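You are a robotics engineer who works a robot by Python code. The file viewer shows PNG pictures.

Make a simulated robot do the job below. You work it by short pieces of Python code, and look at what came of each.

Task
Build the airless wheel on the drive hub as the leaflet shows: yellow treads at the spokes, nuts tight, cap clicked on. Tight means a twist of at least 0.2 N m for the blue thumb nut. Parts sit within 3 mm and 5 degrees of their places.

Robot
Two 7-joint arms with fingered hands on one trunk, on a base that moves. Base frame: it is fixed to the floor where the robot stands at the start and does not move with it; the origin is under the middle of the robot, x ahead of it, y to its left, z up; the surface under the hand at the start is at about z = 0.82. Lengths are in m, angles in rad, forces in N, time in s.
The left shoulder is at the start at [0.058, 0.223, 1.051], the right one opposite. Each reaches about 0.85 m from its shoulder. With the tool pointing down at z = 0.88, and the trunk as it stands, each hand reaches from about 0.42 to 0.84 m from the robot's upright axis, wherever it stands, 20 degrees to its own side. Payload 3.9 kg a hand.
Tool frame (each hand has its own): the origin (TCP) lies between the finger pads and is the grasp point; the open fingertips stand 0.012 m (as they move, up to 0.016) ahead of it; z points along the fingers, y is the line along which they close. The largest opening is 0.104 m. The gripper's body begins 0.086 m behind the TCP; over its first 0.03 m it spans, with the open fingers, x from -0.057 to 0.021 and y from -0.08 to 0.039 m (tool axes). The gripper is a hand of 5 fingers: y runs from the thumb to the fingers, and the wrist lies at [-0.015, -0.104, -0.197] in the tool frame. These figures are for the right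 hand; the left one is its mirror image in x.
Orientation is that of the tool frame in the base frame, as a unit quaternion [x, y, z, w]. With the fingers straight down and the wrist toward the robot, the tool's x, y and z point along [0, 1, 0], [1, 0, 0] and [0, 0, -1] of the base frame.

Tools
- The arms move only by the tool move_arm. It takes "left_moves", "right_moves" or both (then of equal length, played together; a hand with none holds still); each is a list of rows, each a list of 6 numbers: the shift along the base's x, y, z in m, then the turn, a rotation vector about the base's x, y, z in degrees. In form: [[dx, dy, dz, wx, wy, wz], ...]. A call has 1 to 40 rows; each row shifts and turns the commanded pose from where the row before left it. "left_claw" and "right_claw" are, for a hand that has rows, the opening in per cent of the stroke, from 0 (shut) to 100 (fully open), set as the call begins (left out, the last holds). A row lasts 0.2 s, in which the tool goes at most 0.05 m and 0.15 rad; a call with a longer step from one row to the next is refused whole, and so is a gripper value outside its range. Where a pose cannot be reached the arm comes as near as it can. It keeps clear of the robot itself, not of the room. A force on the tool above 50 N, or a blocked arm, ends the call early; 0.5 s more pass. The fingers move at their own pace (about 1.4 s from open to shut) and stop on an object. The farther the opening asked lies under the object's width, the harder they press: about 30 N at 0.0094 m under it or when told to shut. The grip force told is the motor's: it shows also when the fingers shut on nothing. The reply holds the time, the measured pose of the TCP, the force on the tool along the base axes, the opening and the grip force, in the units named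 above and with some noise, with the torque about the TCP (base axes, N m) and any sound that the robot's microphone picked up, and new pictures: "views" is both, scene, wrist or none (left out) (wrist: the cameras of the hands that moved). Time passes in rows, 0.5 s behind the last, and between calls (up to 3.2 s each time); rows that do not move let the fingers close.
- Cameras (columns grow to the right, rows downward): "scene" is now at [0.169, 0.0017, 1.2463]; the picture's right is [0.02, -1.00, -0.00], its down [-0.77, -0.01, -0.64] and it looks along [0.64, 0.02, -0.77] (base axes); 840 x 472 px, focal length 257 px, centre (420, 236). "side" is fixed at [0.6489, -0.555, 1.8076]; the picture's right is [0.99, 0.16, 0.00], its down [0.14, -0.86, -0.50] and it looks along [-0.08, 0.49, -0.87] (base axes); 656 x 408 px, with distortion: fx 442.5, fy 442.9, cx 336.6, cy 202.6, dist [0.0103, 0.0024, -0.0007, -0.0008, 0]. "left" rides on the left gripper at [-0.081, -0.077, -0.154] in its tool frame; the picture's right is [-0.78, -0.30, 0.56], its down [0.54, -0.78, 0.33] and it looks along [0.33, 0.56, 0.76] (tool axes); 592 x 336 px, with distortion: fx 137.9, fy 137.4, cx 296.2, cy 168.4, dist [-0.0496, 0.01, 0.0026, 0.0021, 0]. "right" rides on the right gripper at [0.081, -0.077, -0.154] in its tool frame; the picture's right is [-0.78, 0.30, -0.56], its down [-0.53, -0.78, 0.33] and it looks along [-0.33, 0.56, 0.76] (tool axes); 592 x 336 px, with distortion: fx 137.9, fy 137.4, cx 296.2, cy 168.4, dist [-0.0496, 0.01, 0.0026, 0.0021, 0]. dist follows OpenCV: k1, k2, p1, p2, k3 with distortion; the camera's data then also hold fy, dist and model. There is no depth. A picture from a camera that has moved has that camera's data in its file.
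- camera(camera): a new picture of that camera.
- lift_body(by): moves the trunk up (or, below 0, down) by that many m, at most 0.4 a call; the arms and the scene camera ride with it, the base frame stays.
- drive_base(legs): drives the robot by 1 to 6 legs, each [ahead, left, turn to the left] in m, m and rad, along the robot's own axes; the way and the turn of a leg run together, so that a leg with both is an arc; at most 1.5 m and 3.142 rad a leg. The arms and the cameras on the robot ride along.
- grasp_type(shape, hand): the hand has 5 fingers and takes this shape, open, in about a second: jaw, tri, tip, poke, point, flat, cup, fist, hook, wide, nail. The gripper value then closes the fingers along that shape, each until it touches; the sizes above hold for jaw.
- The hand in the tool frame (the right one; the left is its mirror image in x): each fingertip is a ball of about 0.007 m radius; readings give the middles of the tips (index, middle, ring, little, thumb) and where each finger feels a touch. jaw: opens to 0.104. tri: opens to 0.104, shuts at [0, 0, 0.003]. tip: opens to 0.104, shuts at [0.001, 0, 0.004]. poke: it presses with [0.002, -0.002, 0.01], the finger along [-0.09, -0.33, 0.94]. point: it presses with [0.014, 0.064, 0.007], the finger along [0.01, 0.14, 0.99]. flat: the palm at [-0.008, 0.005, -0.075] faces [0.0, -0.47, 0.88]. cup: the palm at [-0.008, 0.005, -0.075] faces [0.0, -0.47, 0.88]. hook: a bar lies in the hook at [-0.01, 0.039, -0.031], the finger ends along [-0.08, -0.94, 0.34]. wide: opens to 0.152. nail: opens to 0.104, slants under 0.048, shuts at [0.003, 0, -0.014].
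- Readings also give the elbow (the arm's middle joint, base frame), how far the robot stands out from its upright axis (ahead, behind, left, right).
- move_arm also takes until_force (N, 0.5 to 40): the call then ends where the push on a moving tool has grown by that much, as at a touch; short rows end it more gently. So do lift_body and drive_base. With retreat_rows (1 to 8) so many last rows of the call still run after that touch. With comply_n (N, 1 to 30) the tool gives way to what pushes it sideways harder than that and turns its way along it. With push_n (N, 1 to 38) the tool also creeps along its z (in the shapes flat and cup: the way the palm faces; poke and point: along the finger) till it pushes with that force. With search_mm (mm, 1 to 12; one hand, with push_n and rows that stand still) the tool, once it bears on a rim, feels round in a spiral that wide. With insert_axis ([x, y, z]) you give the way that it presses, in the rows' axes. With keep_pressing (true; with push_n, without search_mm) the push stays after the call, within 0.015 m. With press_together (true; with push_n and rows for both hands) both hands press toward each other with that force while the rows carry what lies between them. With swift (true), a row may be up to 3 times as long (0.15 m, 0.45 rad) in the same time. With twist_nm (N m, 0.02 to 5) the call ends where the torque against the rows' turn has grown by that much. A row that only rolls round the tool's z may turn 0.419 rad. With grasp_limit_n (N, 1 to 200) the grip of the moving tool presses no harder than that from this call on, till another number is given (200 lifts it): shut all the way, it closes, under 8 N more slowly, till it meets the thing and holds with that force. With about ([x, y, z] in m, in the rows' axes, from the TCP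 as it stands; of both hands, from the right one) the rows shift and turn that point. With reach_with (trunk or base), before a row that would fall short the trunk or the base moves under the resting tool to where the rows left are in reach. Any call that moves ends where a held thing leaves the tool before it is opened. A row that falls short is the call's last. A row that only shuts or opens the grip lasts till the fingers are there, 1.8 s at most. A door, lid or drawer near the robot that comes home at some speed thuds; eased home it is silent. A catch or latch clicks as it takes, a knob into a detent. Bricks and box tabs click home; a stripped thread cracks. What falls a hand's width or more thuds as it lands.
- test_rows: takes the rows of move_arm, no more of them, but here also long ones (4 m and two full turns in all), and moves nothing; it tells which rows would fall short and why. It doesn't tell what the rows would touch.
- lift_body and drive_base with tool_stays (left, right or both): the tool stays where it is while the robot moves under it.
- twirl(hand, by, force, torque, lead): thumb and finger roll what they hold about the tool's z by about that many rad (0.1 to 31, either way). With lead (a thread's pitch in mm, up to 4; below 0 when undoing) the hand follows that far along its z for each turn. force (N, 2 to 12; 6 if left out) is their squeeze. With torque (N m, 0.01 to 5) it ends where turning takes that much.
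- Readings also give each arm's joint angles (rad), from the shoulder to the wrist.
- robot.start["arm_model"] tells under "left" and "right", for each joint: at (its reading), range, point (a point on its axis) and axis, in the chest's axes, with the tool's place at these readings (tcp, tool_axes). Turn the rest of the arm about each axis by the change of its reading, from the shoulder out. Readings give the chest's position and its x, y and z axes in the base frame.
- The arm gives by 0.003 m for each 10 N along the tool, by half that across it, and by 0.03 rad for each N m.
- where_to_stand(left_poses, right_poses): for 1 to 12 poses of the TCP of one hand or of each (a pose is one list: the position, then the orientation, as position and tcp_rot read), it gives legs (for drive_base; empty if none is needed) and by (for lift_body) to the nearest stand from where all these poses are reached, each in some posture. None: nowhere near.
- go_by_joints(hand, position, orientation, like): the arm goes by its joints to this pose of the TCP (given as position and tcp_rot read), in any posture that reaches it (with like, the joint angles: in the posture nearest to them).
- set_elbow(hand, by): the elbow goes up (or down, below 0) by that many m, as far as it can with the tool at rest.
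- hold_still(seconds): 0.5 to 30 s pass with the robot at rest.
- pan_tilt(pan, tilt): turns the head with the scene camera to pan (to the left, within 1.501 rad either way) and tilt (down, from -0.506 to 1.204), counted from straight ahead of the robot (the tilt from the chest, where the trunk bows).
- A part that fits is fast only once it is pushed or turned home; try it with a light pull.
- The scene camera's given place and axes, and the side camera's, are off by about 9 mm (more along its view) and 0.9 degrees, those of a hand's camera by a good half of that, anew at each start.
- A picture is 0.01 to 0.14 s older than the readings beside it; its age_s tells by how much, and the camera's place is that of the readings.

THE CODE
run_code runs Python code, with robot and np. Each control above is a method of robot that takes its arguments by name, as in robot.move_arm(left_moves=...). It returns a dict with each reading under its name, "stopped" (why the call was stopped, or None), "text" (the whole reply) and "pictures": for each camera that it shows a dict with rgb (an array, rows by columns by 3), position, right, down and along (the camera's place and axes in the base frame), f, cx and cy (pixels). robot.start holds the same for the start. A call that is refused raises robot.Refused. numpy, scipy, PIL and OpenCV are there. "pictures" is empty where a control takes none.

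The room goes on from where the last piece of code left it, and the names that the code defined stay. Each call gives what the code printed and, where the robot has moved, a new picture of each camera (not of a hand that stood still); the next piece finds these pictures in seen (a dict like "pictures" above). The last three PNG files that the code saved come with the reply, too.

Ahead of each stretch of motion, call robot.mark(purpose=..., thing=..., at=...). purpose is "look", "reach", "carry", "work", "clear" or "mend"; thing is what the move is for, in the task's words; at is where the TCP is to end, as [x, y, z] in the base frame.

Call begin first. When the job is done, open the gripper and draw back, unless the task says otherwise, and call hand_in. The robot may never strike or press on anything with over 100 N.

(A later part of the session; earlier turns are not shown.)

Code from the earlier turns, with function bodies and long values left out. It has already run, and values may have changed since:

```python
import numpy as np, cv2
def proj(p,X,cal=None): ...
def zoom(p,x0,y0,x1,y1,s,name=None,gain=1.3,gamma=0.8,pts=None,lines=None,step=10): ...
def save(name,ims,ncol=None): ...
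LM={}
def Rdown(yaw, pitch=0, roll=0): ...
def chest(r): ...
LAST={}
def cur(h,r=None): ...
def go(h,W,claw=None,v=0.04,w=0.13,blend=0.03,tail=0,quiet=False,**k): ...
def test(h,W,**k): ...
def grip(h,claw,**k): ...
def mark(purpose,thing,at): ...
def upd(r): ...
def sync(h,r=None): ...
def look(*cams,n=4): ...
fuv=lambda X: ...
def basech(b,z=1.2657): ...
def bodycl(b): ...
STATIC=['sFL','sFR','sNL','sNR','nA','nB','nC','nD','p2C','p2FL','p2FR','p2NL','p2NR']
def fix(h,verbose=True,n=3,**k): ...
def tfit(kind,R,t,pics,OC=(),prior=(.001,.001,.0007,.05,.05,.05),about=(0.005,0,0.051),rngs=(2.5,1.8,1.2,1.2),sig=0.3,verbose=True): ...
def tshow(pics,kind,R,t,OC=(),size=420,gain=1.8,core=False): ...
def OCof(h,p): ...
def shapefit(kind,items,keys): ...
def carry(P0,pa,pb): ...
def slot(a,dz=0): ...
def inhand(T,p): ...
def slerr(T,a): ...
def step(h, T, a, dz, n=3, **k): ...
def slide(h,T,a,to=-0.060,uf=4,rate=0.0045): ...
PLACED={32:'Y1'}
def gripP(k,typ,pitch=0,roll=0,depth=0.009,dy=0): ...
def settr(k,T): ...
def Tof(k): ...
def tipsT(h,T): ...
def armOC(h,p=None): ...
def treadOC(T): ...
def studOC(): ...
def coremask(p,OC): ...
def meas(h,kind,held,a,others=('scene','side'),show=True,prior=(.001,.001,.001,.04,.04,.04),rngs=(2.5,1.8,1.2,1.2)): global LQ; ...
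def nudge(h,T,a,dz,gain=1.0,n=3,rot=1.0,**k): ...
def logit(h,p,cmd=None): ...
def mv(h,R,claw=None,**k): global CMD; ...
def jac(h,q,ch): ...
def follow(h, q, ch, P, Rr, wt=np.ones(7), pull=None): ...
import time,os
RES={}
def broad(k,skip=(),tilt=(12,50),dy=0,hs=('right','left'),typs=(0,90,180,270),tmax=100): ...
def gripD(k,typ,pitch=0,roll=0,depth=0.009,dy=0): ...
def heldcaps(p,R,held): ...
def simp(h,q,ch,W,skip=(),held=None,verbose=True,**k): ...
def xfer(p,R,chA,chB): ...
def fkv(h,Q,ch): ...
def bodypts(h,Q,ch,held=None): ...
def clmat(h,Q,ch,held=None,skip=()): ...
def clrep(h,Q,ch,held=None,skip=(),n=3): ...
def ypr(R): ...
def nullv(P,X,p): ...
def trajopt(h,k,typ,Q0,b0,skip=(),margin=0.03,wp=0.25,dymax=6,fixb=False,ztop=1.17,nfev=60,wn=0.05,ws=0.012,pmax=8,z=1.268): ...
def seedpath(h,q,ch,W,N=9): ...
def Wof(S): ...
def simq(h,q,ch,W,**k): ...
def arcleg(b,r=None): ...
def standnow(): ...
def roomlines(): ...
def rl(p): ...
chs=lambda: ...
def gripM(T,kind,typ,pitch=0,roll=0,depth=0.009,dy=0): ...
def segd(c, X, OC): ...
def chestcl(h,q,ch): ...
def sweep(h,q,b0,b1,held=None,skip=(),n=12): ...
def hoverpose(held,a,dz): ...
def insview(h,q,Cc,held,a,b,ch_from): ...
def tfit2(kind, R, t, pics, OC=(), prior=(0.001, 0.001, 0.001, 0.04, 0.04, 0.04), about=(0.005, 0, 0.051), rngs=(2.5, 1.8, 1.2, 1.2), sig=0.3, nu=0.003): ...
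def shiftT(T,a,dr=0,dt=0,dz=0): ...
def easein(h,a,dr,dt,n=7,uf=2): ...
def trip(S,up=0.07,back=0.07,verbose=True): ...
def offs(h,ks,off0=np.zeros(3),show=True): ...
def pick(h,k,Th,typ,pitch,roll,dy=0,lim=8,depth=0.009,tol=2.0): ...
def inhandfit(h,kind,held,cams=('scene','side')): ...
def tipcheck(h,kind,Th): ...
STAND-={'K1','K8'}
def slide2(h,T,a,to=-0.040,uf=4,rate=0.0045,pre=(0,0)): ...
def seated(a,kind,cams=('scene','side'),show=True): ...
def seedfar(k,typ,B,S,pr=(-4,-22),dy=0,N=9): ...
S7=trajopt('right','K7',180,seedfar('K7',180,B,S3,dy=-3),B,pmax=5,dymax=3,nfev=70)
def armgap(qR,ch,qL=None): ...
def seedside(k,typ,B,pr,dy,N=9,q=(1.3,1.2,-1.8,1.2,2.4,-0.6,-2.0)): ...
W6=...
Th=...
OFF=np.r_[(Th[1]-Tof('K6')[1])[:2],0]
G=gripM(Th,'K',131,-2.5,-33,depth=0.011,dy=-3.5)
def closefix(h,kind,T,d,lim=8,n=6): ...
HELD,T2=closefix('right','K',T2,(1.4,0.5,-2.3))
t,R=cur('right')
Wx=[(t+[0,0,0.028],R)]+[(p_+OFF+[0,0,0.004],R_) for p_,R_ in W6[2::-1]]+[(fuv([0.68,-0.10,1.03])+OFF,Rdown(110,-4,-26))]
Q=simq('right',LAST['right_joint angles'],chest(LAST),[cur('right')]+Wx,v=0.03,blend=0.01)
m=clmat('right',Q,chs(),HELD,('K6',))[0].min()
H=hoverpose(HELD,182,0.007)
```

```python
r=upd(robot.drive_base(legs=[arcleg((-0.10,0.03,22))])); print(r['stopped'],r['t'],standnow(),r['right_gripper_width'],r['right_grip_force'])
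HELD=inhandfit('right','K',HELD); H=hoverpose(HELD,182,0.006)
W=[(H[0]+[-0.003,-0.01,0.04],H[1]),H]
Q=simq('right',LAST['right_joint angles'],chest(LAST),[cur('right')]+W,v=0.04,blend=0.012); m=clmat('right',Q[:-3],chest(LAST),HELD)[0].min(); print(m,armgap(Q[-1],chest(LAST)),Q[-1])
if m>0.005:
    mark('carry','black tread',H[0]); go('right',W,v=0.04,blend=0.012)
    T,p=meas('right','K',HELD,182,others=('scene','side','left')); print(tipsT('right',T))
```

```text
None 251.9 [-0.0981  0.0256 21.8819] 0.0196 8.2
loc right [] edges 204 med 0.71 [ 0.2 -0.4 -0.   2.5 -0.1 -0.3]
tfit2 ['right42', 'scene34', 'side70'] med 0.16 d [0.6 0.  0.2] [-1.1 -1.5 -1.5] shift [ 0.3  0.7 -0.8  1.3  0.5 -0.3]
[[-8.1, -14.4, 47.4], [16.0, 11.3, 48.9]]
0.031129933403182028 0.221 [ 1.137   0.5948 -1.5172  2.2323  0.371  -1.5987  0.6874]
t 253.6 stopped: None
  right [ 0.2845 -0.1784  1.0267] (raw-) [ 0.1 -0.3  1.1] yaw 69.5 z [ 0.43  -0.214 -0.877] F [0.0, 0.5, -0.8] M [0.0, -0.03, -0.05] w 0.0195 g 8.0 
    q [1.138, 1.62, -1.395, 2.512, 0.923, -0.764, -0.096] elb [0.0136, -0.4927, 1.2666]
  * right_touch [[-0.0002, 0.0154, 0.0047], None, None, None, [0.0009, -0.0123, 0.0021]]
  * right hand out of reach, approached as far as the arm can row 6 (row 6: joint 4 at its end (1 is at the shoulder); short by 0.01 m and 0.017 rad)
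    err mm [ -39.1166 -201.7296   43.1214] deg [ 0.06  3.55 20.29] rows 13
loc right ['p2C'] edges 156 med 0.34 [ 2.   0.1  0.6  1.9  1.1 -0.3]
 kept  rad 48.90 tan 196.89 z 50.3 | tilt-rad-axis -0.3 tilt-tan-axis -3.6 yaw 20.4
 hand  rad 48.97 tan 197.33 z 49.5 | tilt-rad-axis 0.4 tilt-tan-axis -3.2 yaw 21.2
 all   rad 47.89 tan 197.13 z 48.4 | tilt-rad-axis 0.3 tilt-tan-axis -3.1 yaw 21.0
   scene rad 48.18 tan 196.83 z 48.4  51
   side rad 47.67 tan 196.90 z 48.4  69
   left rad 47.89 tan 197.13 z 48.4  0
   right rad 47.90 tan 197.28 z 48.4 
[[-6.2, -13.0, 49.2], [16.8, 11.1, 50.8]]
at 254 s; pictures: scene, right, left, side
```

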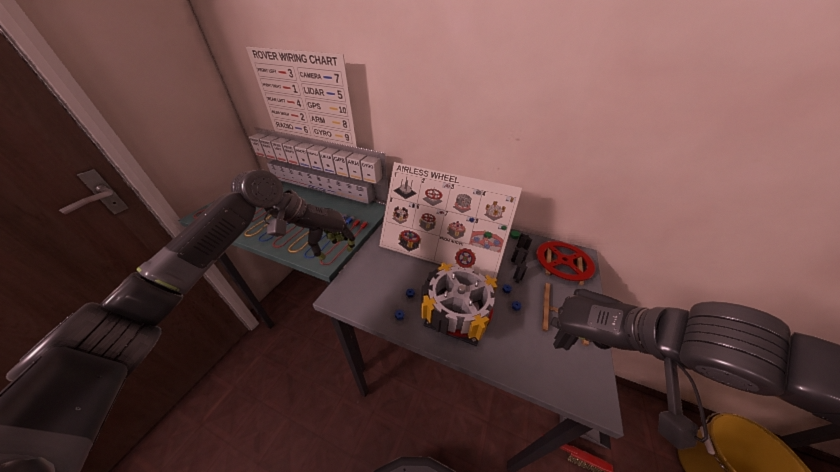

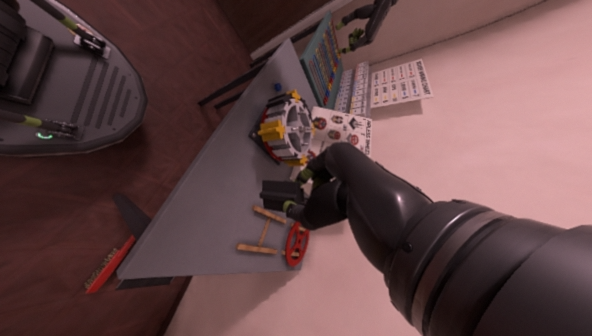

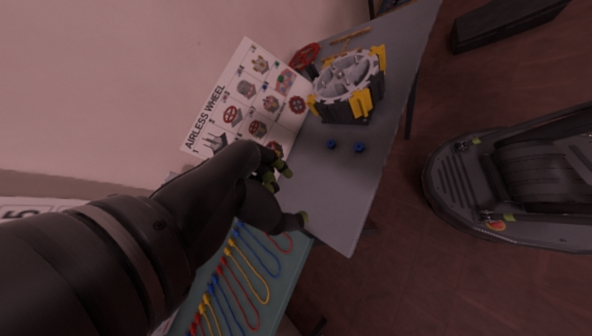

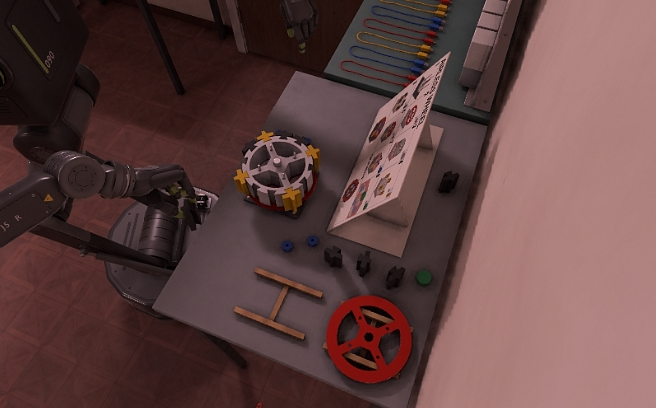

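```python
HELD=inhand(T,p); H=hoverpose(HELD,182,0.010); print(ypr(H[1]))
W=[(np.array([0.335,-0.12,1.025]),Rdown(62,-2,-31)),(H[0]+[0.003,-0.01,0.03],H[1]),H]
Q=simq('right',LAST['right_joint angles'],chest(LAST),[cur('right')]+W,v=0.04,blend=0.012); print(Q[:,3].round(2),clmat('right',Q[:-3],chest(LAST),HELD)[0].min())
r=test('right',W,v=0.04,blend=0.012)
if 'every row is in reach' in r['text']:
    mark('carry','black tread',H[0]); go('right',W,v=0.04,blend=0.012)
    T,p=meas('right','K',HELD,182,others=('scene','side','left')); print(tipsT('right',T))
```

```text
[ 48.4503  -1.2253 -30.9281]
[2.5  2.49 2.46 2.42 2.41 2.37 2.31 2.27 2.25] 0.026191128416026242
every row is in reach
right fingertips at the last pose, as now bent (base frame): [[0.332, 0.03, 0.983], [0.302, 0.035, 1.041], [0.309, 0.026, 1.056], [0.315, 0.02, 1.066], [0.31, 0.006, 0.985]]
t 256.4 stopped: None
  right [0.3205 0.0193 0.9852] (raw-) [-0.2 -0.2  0.7] yaw 48.5 z [ 0.376 -0.36  -0.854] F [-1.1, -0.3, -0.4] M [0.04, -0.02, 0.0] w 0.0191 g 8.4 
    q [1.133, 0.614, -1.511, 2.274, 0.368, -1.623, 0.702] elb [0.2348, -0.2955, 1.1479]
  * right_touch [[0.0009, 0.015, 0.0046], None, None, None, [0.0019, -0.0121, 0.0016]]
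    err mm [-2.4562 -4.091  -4.4262] deg [-0.42 -0.22  0.09] rows 8
loc right ['sNL', 'sNR', 'nB'] edges 43 med 0.35 [ 0.4  1.3 -0.3  1.3 -0.3  1.1]
 kept  rad 0.59 tan 4.15 z 6.4 | tilt-rad-axis 0.4 tilt-tan-axis 0.3 yaw 0.1
 hand  rad 1.18 tan 3.89 z 5.6 | tilt-rad-axis -0.0 tilt-tan-axis -0.0 yaw -1.7
 all   rad 3.45 tan 2.73 z 6.1 | tilt-rad-axis -0.8 tilt-tan-axis -0.5 yaw -1.0
   scene rad 3.45 tan 2.73 z 6.1 | ti 0
   side rad 3.38 tan 2.94 z 6.1 | ti 77
   left rad 3.55 tan 4.63 z 6.2 | ti 54
   right rad 2.03 tan 3.13 z 6.1 | ti
[[-7.4, -13.6, 49.2], [14.5, 9.7, 50.8]]
at 256 s; pictures: scene, right, side, a.png
```

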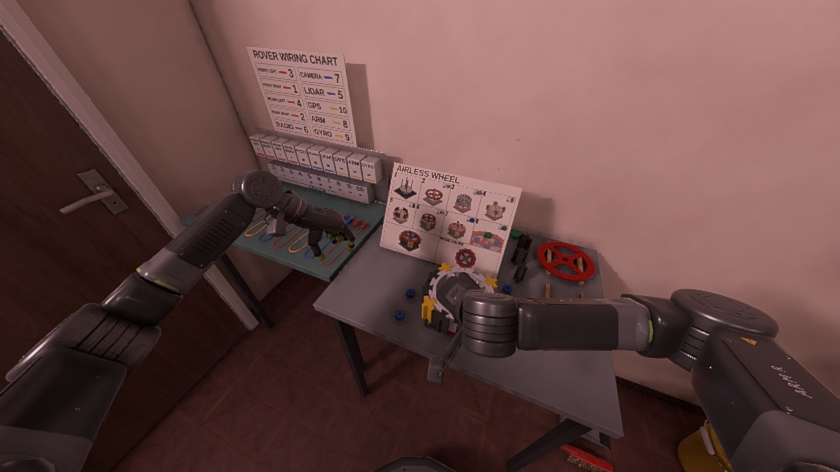

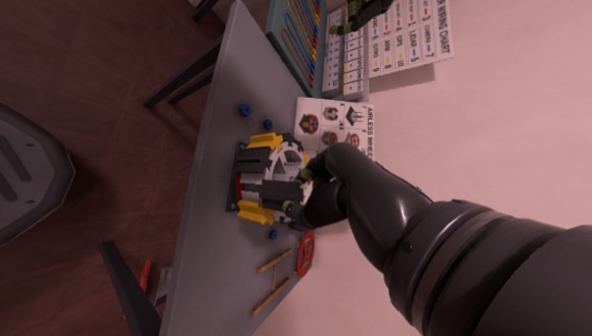

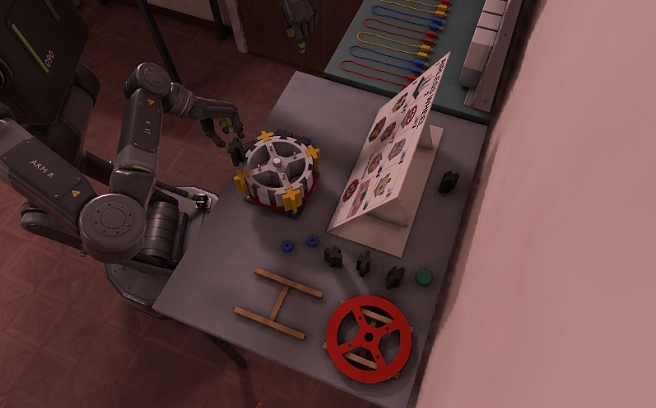

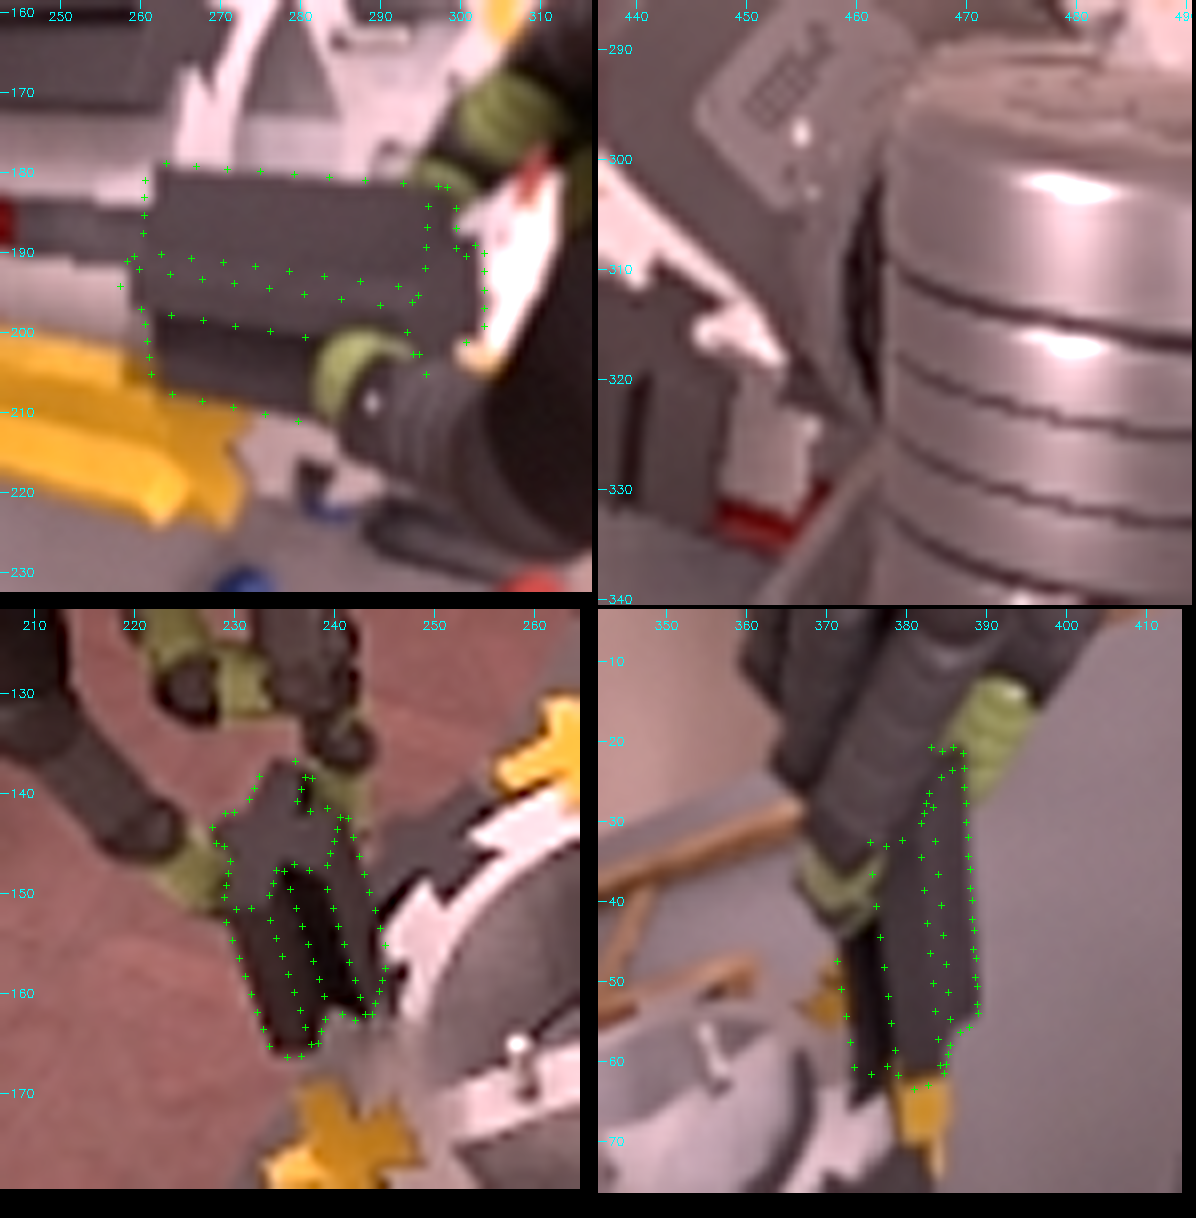

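```python
nudge('right',shiftT(T,182,-0.3,0.1),182,0.0022,gain=0.85,rot=0)
T,p=meas('right','K',HELD,182,others=('side','left'),prior=(.002,.002,.001,.04,.04,.04)); print(tipsT('right',T))
```

```text
t 257.5 stopped: None
  right [0.3236 0.0218 0.982 ] (raw-) [-0.3 -0.2  1.3] yaw 48.5 z [ 0.374 -0.361 -0.854] F [-0.3, -0.6, -0.3] M [0.02, 0.01, -0.01] w 0.0191 g 7.8 
    q [1.129, 0.607, -1.513, 2.257, 0.365, -1.614, 0.7] elb [0.233, -0.2986, 1.1478]
  * right_touch [[0.0001, 0.0151, 0.0052], None, None, None, [0.0013, -0.0117, 0.0021]]
loc right ['sNL', 'sNR', 'nA', 'nB'] edges 38 med 0.25 [ 0.4  0.6 -2.1  1.8 -0.4  0.4]
 kept  rad -2.04 tan 1.72 z 3.9 | tilt-rad-axis 0.5 tilt-tan-axis 0.1 yaw 0.2
 hand  rad -1.47 tan 1.40 z 3.2 | tilt-rad-axis 0.1 tilt-tan-axis 0.2 yaw -1.7
 all   rad -0.05 tan 0.66 z 3.6 | tilt-rad-axis -0.3 tilt-tan-axis -0.1 yaw -1.0
   side rad -0.49 tan 1.34 z 3.6 | t 82
   left rad 0.08 tan 1.60 z 3.6 | ti 55
   right rad -0.85 tan 0.89 z 3.6 | t
[[-7.1, -13.6, 49.3], [14.8, 9.7, 50.9]]
at 257 s; pictures: scene, right, side, a.png
```

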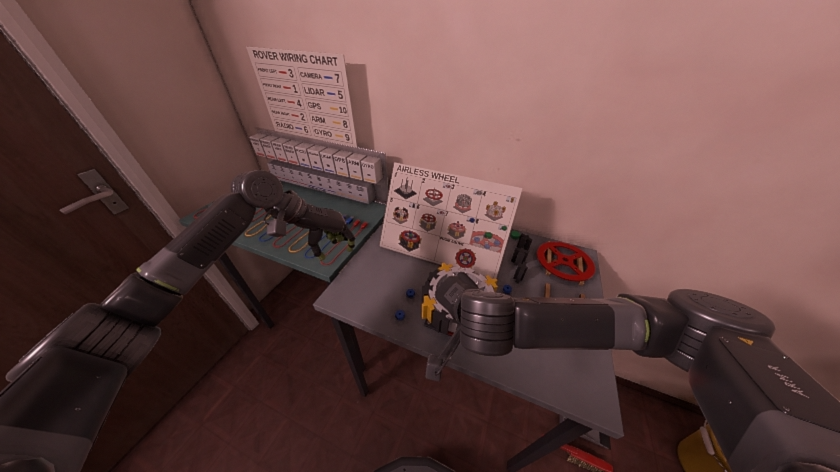

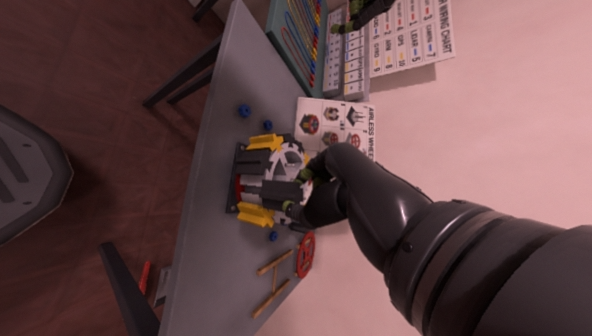

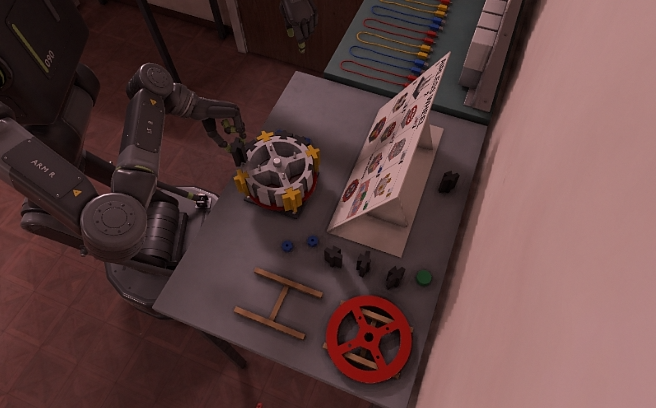

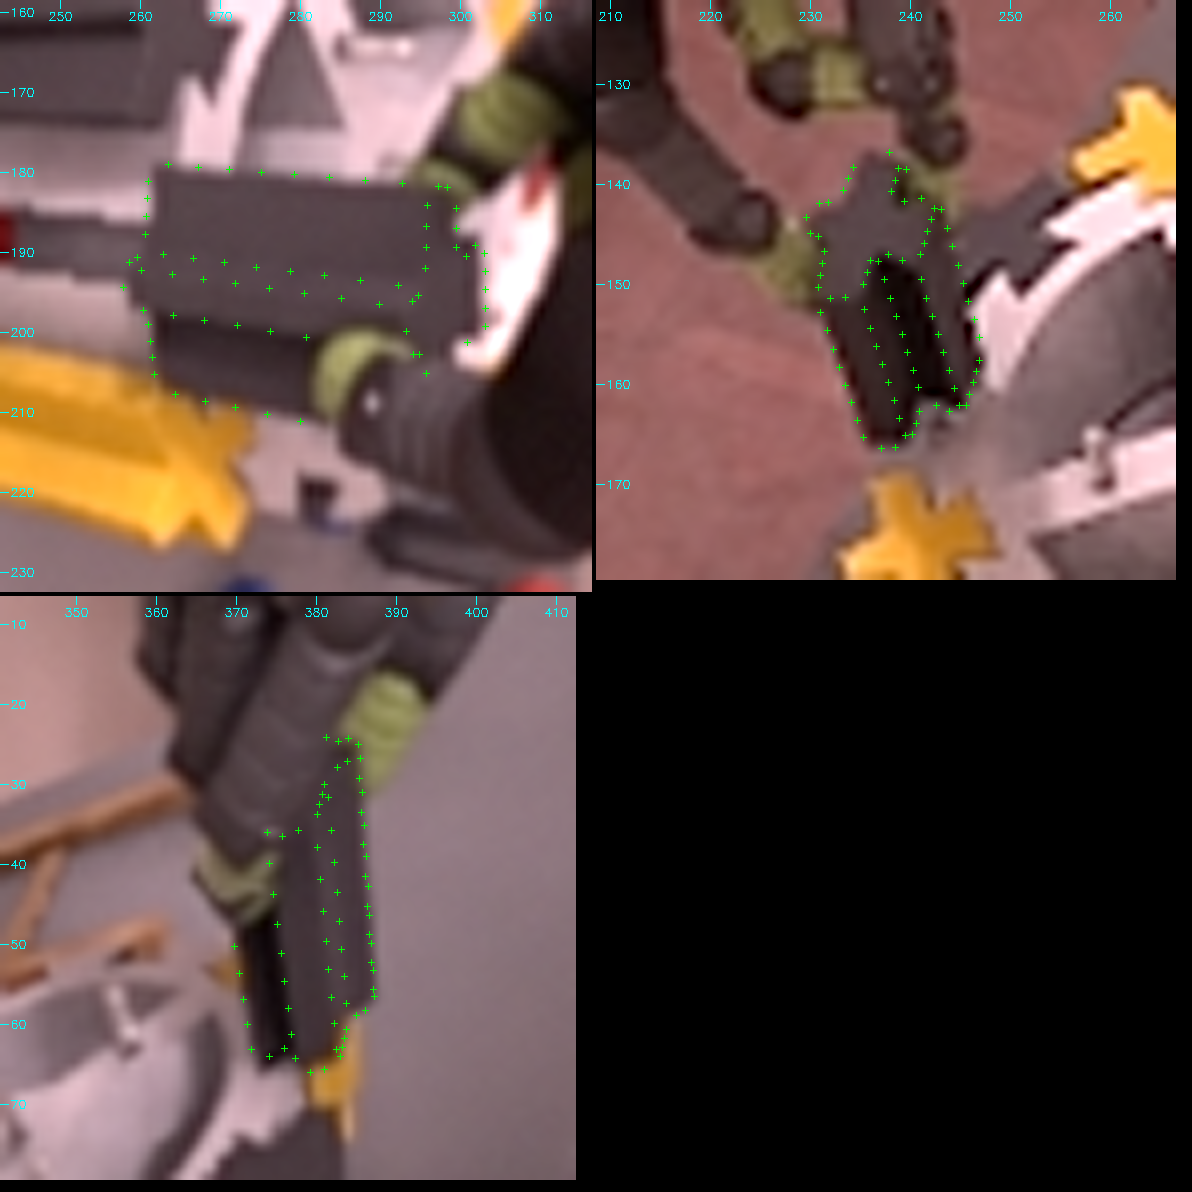

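```python
def finish(h,k,held,a,dr,dt,n,to,claw,others=('side','left'),cams=('side','left')):
    mark('work','black tread',cur(h)[0]+[0,0,to-0.002])
    r=easein(h,a,dr,dt,n=n,uf=2.5)
    T,p=meas(h,'K',held,a,others=others,prior=(.002,.002,.001,.04,.04,.04)); e=slerr(T,a)[1]*1000; tp=tipsT(h,T); print(tp)
    if e[2]<-4.5 and np.abs(e[:2]).max()<1.6:
        r=slide2(h,T,a,to)
        if r['stopped'] is None:
            mark('clear','black tread',cur(h)[0]+[0,0,0.05]); grip(h,claw); PLACED[a]=k; seated(a,'K',(h,)+tuple(cams))
    return T,p
T,p=finish('right','K6',HELD,182,0.4,-0.8,10,-0.038,34)
```

```text
t 259.8 stopped: None
  right [0.3223 0.0216 0.9721] (raw-) [ 0.1 -0.8 -0.1] yaw 48.5 z [ 0.374 -0.361 -0.854] F [0.8, 0.0, -0.1] M [0.02, 0.02, -0.03] w 0.0191 g 9.1 
    q [1.107, 0.604, -1.529, 2.243, 0.333, -1.6, 0.705] elb [0.2352, -0.2933, 1.1446]
  * right_touch [[-0.0004, 0.0154, 0.0051], None, None, None, [0.0025, -0.0117, 0.0012]]
loc right ['sNL', 'sNR', 'nB'] edges 30 med 0.27 [ 0.6  1.4 -1.1  0.9 -1.5  1. ]
 kept  rad -1.10 tan 0.83 z -6.9 | tilt-rad-axis 0.5 tilt-tan-axis 0.2 yaw 0.1
 hand  rad 0.07 tan 0.18 z -7.4 | tilt-rad-axis -0.3 tilt-tan-axis -0.8 yaw -1.3
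 all   rad 1.08 tan -0.20 z -7.2 | tilt-rad-axis -0.3 tilt-tan-axis -0.2 yaw -0.9
   side rad 0.89 tan 0.27 z -7.2 | t 77
   left rad 1.39 tan 0.97 z -7.2 | t 46
   right rad 0.25 tan -0.05 z -7.2 | 
[[-7.1, -13.6, 49.2], [14.8, 9.7, 50.8]]
t 262.0 stopped: None
  right [0.3225 0.0231 0.9409] (raw-) [-0.4 -0.6  1.9] yaw 48.5 z [ 0.374 -0.361 -0.855] F [-0.3, 0.1, -0.9] M [0.03, -0.02, 0.02] w 0.0188 g 8.6 
    q [1.07, 0.602, -1.583, 2.196, 0.264, -1.545, 0.731] elb [0.2269, -0.2944, 1.1353]
  * right_touch [[0.0009, 0.0149, 0.0051], None, None, None, [0.0024, -0.0118, 0.0026]]
t 263.5 stopped: None
  right [0.3226 0.0232 0.9412] (raw-) [-0.4 -0.6  1.9] yaw 48.5 z [ 0.374 -0.361 -0.855] F [0.3, -0.7, -0.2] M [0.0, -0.03, 0.0] w 0.0345 g 0.1 
    q [1.07, 0.602, -1.583, 2.196, 0.264, -1.545, 0.731] elb [0.2269, -0.2944, 1.1353]
  * right_mean force [-0.08, 0.03, -0.32]
    tips [[-0.0005, 0.0249, 0.0042], [-0.0084, -0.0044, -0.0486], [-0.0253, -0.0055, -0.0567], [-0.036, -0.0084, -0.0634], [0.0005, -0.0256, 0.0022]]
seated 182 rad 1.62 tan -0.70 z -60.6 | tilt-rad-axis -0.0 tilt-tan-axis 0.1 yaw -0.3
at 264 s; pictures: scene, right, side, a.png, b.png
```

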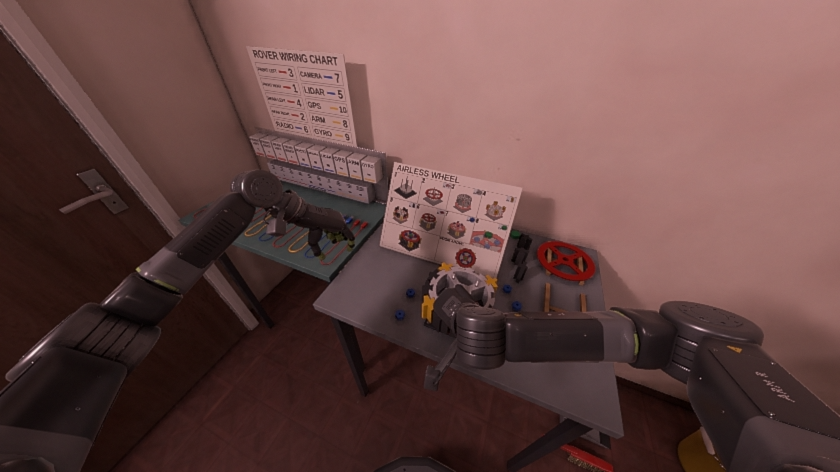

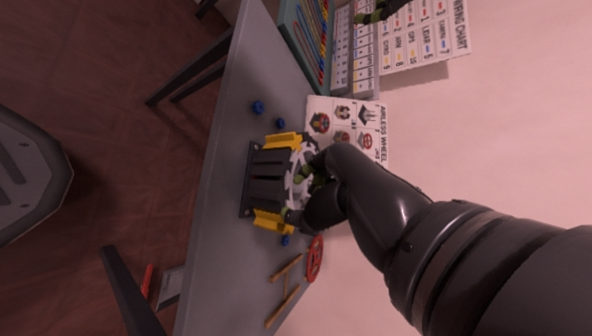

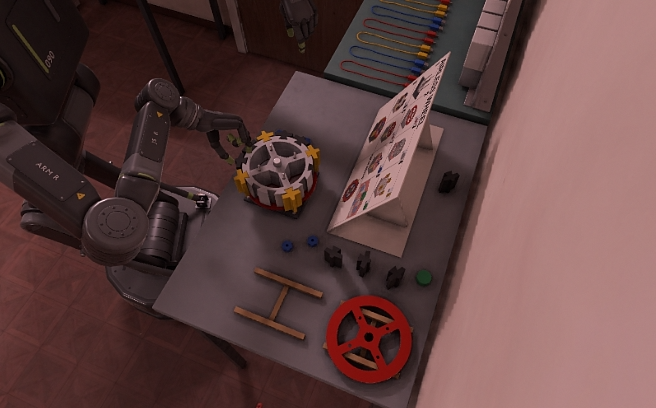

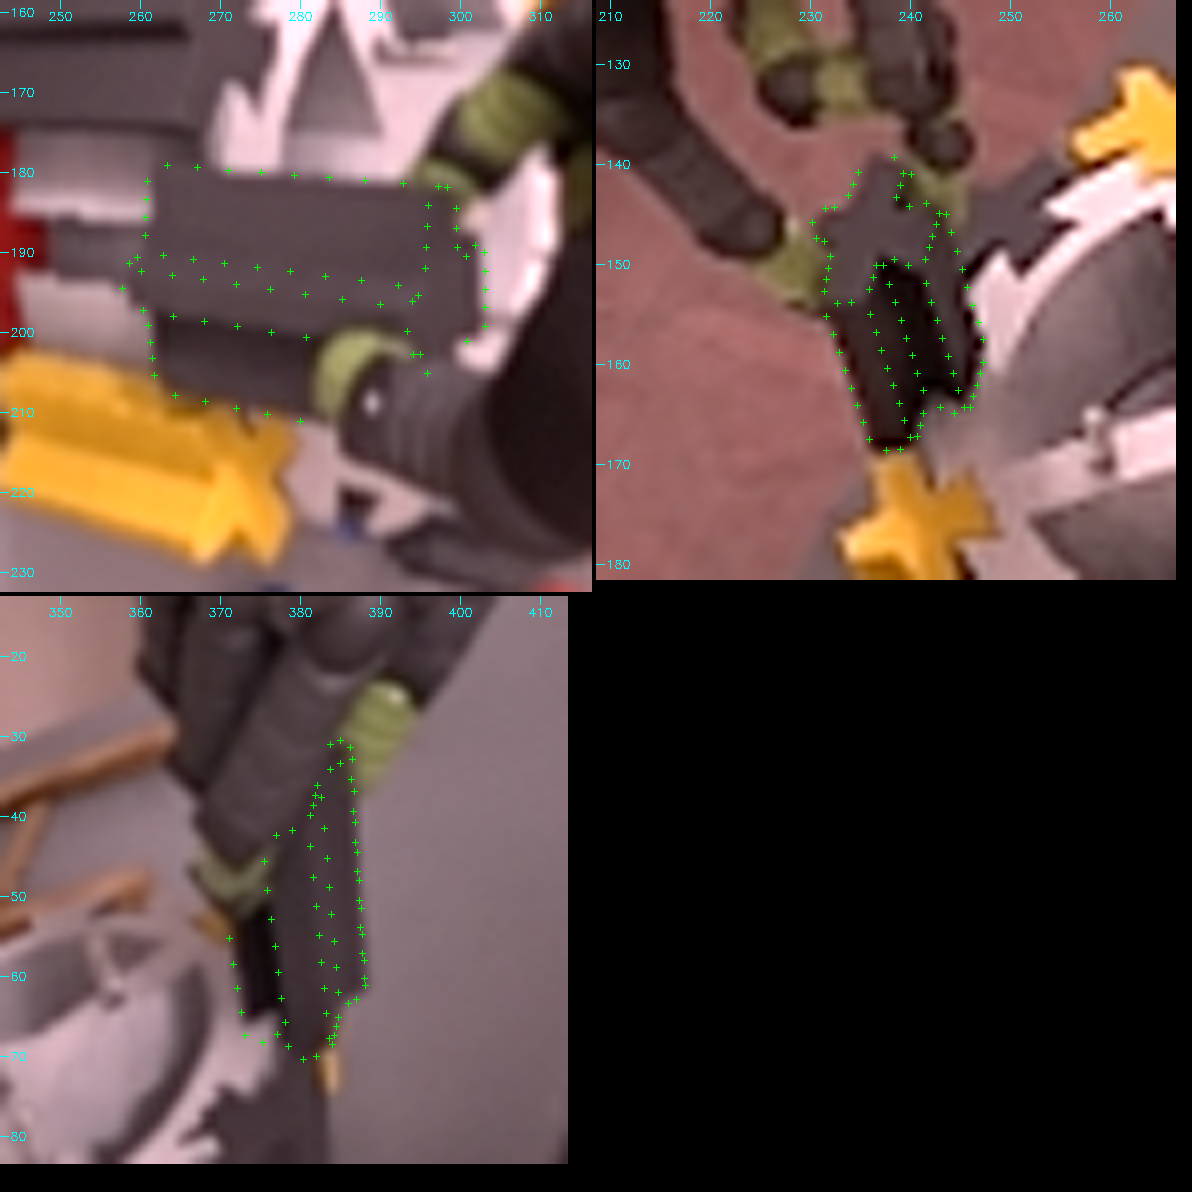

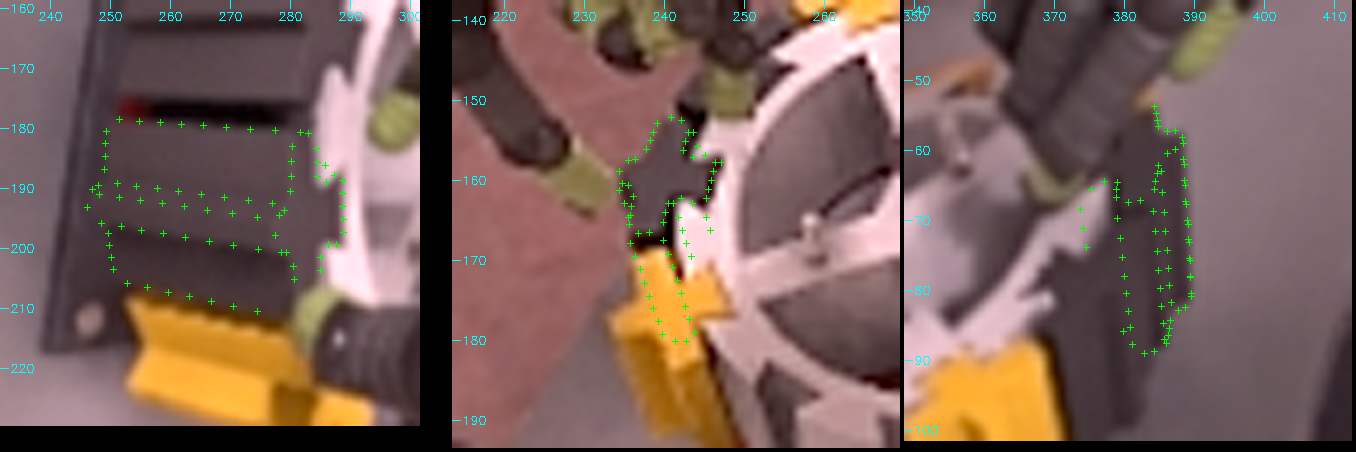

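```python
t0=time.time()
for B in((0.14,0.13,62),):
    S=trajopt('right','K7',180,seedside('K7',180,B,(-4,-27),-2,N=10),B,pmax=4,dymax=2,nfev=80,ztop=0.98,vend=-0.05); print(time.time()-t0,S['b'],S['cost'],S['cl'],bodycl(S['b']).round(3)); clrep('right',S['Q'],S['ch'],S['held'],S['skip'],4); RES['K7',B]=S
S7=trajopt('right','K7',180,S7['Q'],tuple(S7['b']),pmax=4,dymax=2,nfev=40); print(time.time()-t0,S7['b'],S7['cost'],S7['cl'],bodycl(S7['b']).round(3)); clrep('right',S7['Q'],S7['ch'],S7['held'],S7['skip'],4)
```

```text
40.83326268196106 [ 0.1293  0.1256 70.1312] 0.0017140861530719647 0.018520238968178594 [0.031 0.042 0.358 0.114 0.14  0.224]
[0.799 0.267 0.875] ypr [118.  -4. -25.] [ 0.34  1.56 -1.02  1.37  2.65 -0.57 -2.18] [(19, 'wall', 'wrist'), (20, 'leaf', 'fore'), (22, 'strut', 'cam'), (30, 'wall', 'flange')]
[0.797 0.267 0.898] ypr [118.  -4. -25.] [ 0.35  1.62 -1.01  1.44  2.64 -0.55 -2.14] [(22, 'wall', 'wrist'), (24, 'strut', 'cam'), (30, 'leaf', 'cam'), (30, 'leaf', 'fore')]
[0.788 0.234 0.893] ypr [123. -10. -25.] [ 0.32  1.68 -1.06  1.5   2.63 -0.55 -2.23] [(28, 'leaf', 'fore'), (28, 'leaf', 'cam'), (30, 'wall', 'wrist'), (36, 'strut', 'cam')]
[0.795 0.196 0.899] ypr [127. -15. -24.] [ 0.31  1.76 -1.11  1.53  2.63 -0.56 -2.31] [(29, 'leaf', 'cam'), (30, 'wall', 'wrist'), (36, 'leaf', 'fore'), (38, 'wall', 'thumb2')]
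[0.801 0.158 0.909] ypr [130. -19. -22.] [ 0.3   1.83 -1.16  1.56  2.63 -0.58 -2.37] [(28, 'leaf', 'cam'), (29, 'wall', 'wrist'), (31, 'wall', 'thumb2'), (32, 'wall', 'held')]
[0.803 0.12  0.924] ypr [132. -22. -19.] [ 0.3   1.91 -1.21  1.59  2.64 -0.6  -2.4 ] [(28, 'wall', 'thumb2'), (29, 'strut', 'index'), (29, 'wall', 'held'), (29, 'wall', 'wrist')]
[0.803 0.079 0.937] ypr [134. -25. -15.] [ 0.3   1.99 -1.27  1.62  2.64 -0.63 -2.43] [(29, 'wall', 'thumb2'), (29, 'wall', 'held'), (31, 'wall', 'wrist'), (32, 'strut', 'index')]
[0.802 0.036 0.949] ypr [136. -27. -11.] [ 0.3   2.05 -1.33  1.63  2.64 -0.65 -2.46] [(30, 'wall', 'held'), (30, 'wall', 'thumb2'), (33, 'wall', 'wrist'), (40, 'wall', 'thumb')]
[ 0.801 -0.007  0.963] ypr [137. -30.  -7.] [ 0.29  2.11 -1.39  1.64  2.64 -0.67 -2.48] [(30, 'wall', 'held'), (30, 'wall', 'thumb2'), (36, 'wall', 'wrist'), (41, 'wall', 'thumb')]
[ 0.8  -0.05  0.98] ypr [138. -32.  -3.] [ 0.28  2.17 -1.45  1.64  2.63 -0.69 -2.5 ] [(32, 'wall', 'held'), (32, 'wall', 'thumb2'), (39, 'wall', 'wrist'), (43, 'wall', 'thumb')]
46.63430047035217 [ 0.1297  0.1188 69.8543] 0.0020504932825634514 0.01860216888769043 [0.031 0.041 0.356 0.12  0.134 0.229]
[0.799 0.267 0.876] ypr [118.  -4. -25.] [ 1.04  1.54 -1.71  1.36  2.65 -0.56 -2.17] [(19, 'wall', 'wrist'), (20, 'leaf', 'fore'), (22, 'strut', 'cam'), (30, 'wall', 'flange')]
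[0.797 0.267 0.898] ypr [118.  -5. -25.] [ 1.07  1.59 -1.68  1.43  2.54 -0.57 -2.06] [(21, 'wall', 'wrist'), (24, 'strut', 'cam'), (28, 'leaf', 'fore'), (30, 'leaf', 'cam')]
[0.776 0.292 0.908] ypr [132. -11. -27.] [ 1.12  1.55 -1.64  1.48  2.28 -0.67 -2.04] [(29, 'leaf', 'fore'), (29, 'leaf', 'cam'), (31, 'wall', 'wrist'), (32, 'leaf', 'wrist')]
[0.787 0.302 0.929] ypr [139. -19. -28.] [ 1.18  1.53 -1.59  1.49  2.05 -0.78 -1.98] [(29, 'wall', 'wrist'), (31, 'leaf', 'cam'), (34, 'leaf', 'flange'), (42, 'wall', 'thumb2')]
[0.799 0.307 0.955] ypr [140. -23. -26.] [ 1.24  1.52 -1.55  1.5   1.89 -0.88 -1.85] [(27, 'wall', 'wrist'), (27, 'leaf', 'cam'), (29, 'wall', 'held'), (31, 'wall', 'thumb2')]
[0.802 0.309 0.983] ypr [134. -23. -24.] [ 1.29  1.52 -1.51  1.51  1.8  -0.98 -1.66] [(28, 'wall', 'held'), (28, 'wall', 'wrist'), (30, 'wall', 'thumb2'), (31, 'leaf', 'palm1')]
[0.806 0.321 1.037] ypr [124. -19. -25.] [ 1.38  1.53 -1.44  1.52  1.76 -1.05 -1.44] [(26, 'wall', 'held'), (26, 'leaf', 'index'), (26, 'wall', 'wrist'), (27, 'leaf', 'palm1')]
[0.804 0.336 1.1  ] ypr [116. -14. -27.] [ 1.47  1.54 -1.36  1.55  1.74 -1.13 -1.26] [(31, 'wall', 'held'), (32, 'wall', 'wrist'), (33, 'wall', 'thumb2'), (42, 'leaf', 'index')]
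[0.803 0.343 1.17 ] ypr [109.  -8. -29.] [ 1.56  1.54 -1.27  1.56  1.71 -1.2  -1.09] [(33, 'wall', 'held'), (37, 'wall', 'thumb2'), (39, 'wall', 'wrist'), (49, 'wall', 'thumb')]
at 264 s; pictures: none, as the robot has not moved
```

```python
fix('right',verbose=False); Wc,W7,Cw=trip(S7,up=0.04); t,R=cur('right')
Wc=[Wc[0],(np.array([0.36,-0.13,1.06]),Rdown(55,-4,-30)),Wc[1]]; print(Wc[-1][0],ypr(Wc[-1][1]))
Q=simq('right',LAST['right_joint angles'],chest(LAST),[cur('right')]+Wc,v=0.045,w=0.14,blend=0.02); print(Q[:,3].round(2),clmat('right',Q[2:],chest(LAST))[0].min(),Q[-1].round(2))
Q2=simq('right',Q[-1],S7['ch'],[Cw]+W7,v=0.03,blend=0.01); clrep('right',Q2[-3:],S7['ch'],None,('K7',)); print(sweep('left',LAST['left_joint angles'],standnow(),S7['b']))
r=test('right',Wc,v=0.045,w=0.14,blend=0.02)
```

```text
out 0.049 [ 1.51  1.66 -1.18  1.87  1.68 -1.2  -0.88] sweep [0.074 0.031] in 0.019
[0.733 0.323 1.18 ] ypr [109.  -8. -29.] [ 1.51  1.66 -1.18  1.87  1.68 -1.2  -0.88] [(75, 'leaf', 'index2'), (94, 'leaf', 'thumb2'), (102, 'leaf', 'index')]
[0.766 0.332 1.175] ypr [109.  -8. -29.] [ 1.5   1.61 -1.19  1.73  1.69 -1.19 -0.98] [(73, 'wall', 'thumb2'), (75, 'wall', 'wrist'), (82, 'leaf', 'index2')]
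[0.803 0.341 1.147] ypr [111. -10. -29.] [ 1.46  1.54 -1.23  1.56  1.72 -1.17 -1.15] [(35, 'wall', 'thumb2'), (36, 'wall', 'wrist'), (48, 'wall', 'thumb')]
[0.804 0.333 1.088] ypr [117. -15. -27.] [ 1.38  1.54 -1.3   1.54  1.74 -1.12 -1.29] [(30, 'wall', 'wrist'), (32, 'wall', 'thumb2'), (36, 'leaf', 'index')]
[0.806 0.32  1.031] ypr [125. -20. -25.] [ 1.3   1.53 -1.38  1.52  1.77 -1.05 -1.46] [(25, 'leaf', 'palm1'), (25, 'leaf', 'index'), (27, 'wall', 'wrist')]
[0.801 0.308 0.974] ypr [136. -23. -25.] [ 1.21  1.52 -1.45  1.51  1.82 -0.95 -1.72] [(28, 'wall', 'wrist'), (28, 'leaf', 'cam'), (30, 'wall', 'thumb2')]
[0.784 0.299 0.923] ypr [137. -17. -28.] [ 1.09  1.54 -1.54  1.49  2.1  -0.75 -1.99] [(29, 'wall', 'wrist'), (30, 'leaf', 'cam'), (34, 'leaf', 'flange')]
[0.785 0.281 0.904] ypr [126.  -8. -27.] [ 1.03  1.57 -1.59  1.46  2.38 -0.62 -2.04] [(26, 'wall', 'wrist'), (29, 'leaf', 'fore'), (29, 'strut', 'cam')]
[0.798 0.267 0.885] ypr [118.  -4. -25.] [ 0.99  1.56 -1.63  1.39  2.6  -0.56 -2.12] [(20, 'wall', 'wrist'), (23, 'strut', 'cam'), (23, 'leaf', 'fore')]
[0.799 0.267 0.876] ypr [118.  -4. -25.] [ 0.97  1.54 -1.64  1.36  2.64 -0.56 -2.16] [(19, 'wall', 'wrist'), (20, 'leaf', 'fore'), (22, 'strut', 'cam')]
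elbow [ 0.6332 -0.1811  1.2504] [ 0.6335 -0.1807  1.2508]
[ 0.385  -0.3721  1.1779] [ 60.9946  -8.2084 -29.2553]
[2.18 2.21 2.27 2.32 2.35 2.36 2.34 2.31 2.26 2.18 2.09 1.98 1.91 1.87] 0.029782158818999184 [ 1.51  1.65 -1.19  1.87  1.68 -1.2  -0.88]
[0.794 0.27  0.899] ypr [120.  -5. -26.] [ 1.01  1.59 -1.61  1.44  2.5  -0.58 -2.06] [(22, 'wall', 'wrist'), (25, 'strut', 'cam'), (29, 'leaf', 'fore')]
[0.798 0.267 0.885] ypr [118.  -4. -25.] [ 0.99  1.56 -1.64  1.39  2.6  -0.56 -2.12] [(20, 'wall', 'wrist'), (23, 'strut', 'cam'), (23, 'leaf', 'fore')]
[0.799 0.267 0.876] ypr [118.  -4. -25.] [ 0.98  1.54 -1.65  1.36  2.64 -0.56 -2.16] [(19, 'wall', 'wrist'), (20, 'leaf', 'fore'), (22, 'strut', 'cam')]
[0.168 0.031]
every row is in reach
right fingertips at the last pose, as now bent (base frame): [[0.396, -0.352, 1.171], [0.369, -0.362, 1.224], [0.379, -0.367, 1.24], [0.384, -0.371, 1.252], [0.371, -0.395, 1.179]]
at 264 s; pictures: scene, side
```

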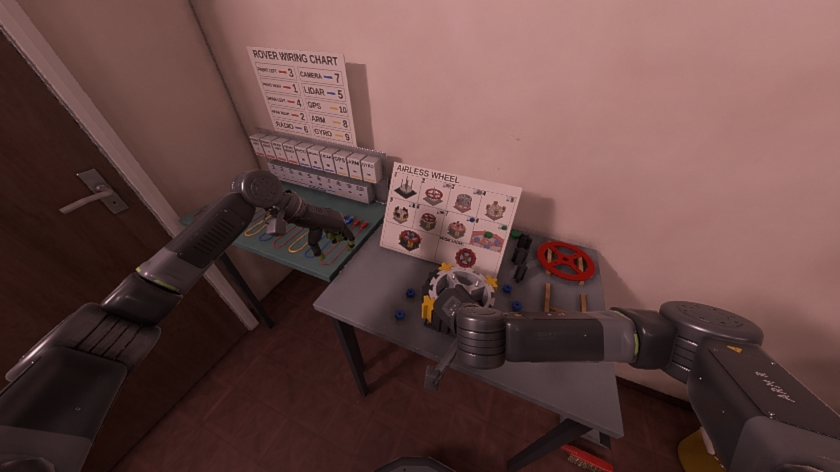

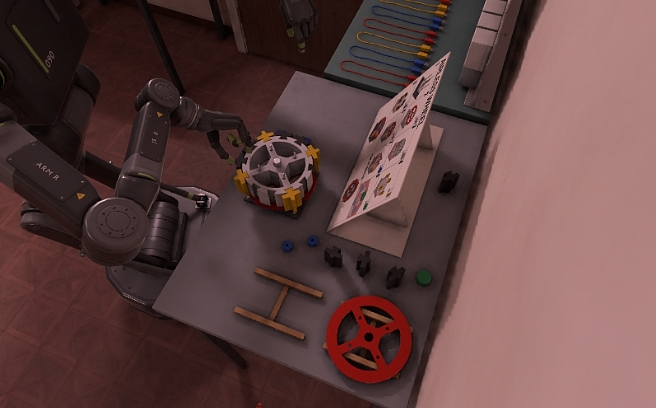

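```python
mark('clear','black tread',Wc[-1][0]); go('right',Wc,v=0.045,w=0.14,blend=0.02)
mark('reach','black tread',S7['p'][0])
r=upd(robot.drive_base(legs=[arcleg(S7['b'])])); print(r['stopped'],r['t'],standnow()); sync('right')
(Th,),p=offs('right',['K7'],np.array([-0.003,-0.003,0]))
save('b.png',[zoom(p,0,0,400,300,3.2,gain=1.6,lines=rl(p),pts=proj(p,np.array([LM[k] for k in STATIC])))])
```

```text
t 267.5 stopped: None
  right [ 0.3803 -0.3705  1.1774] (raw-) [ 1.  -1.   1.2] yaw 60.7 z [ 0.367 -0.342 -0.865] F [-0.5, 0.4, 0.3] M [-0.04, 0.01, 0.02] w 0.0336 g 0.0 
    q [1.431, 1.672, -1.1, 1.89, 1.688, -1.192, -0.857] elb [-0.0049, -0.4932, 1.2724]
    err mm [-4.6965  1.5853 -0.4912] deg [ 0.41 -0.12 -0.29] rows 13
None 270.5 [ 0.1311  0.1189 68.8645]
tfit ['right61'] med 0.13 [0.8356 0.0859 0.82  ] yaw -60.00 tilt [ 0. -0.] d [ 0.2 -0.1  0. ] [0.  0.  0.1]
K7 off [-2.8 -3.1  0. ]
at 270 s; pictures: scene, right, left, side, a.png, b.png
```

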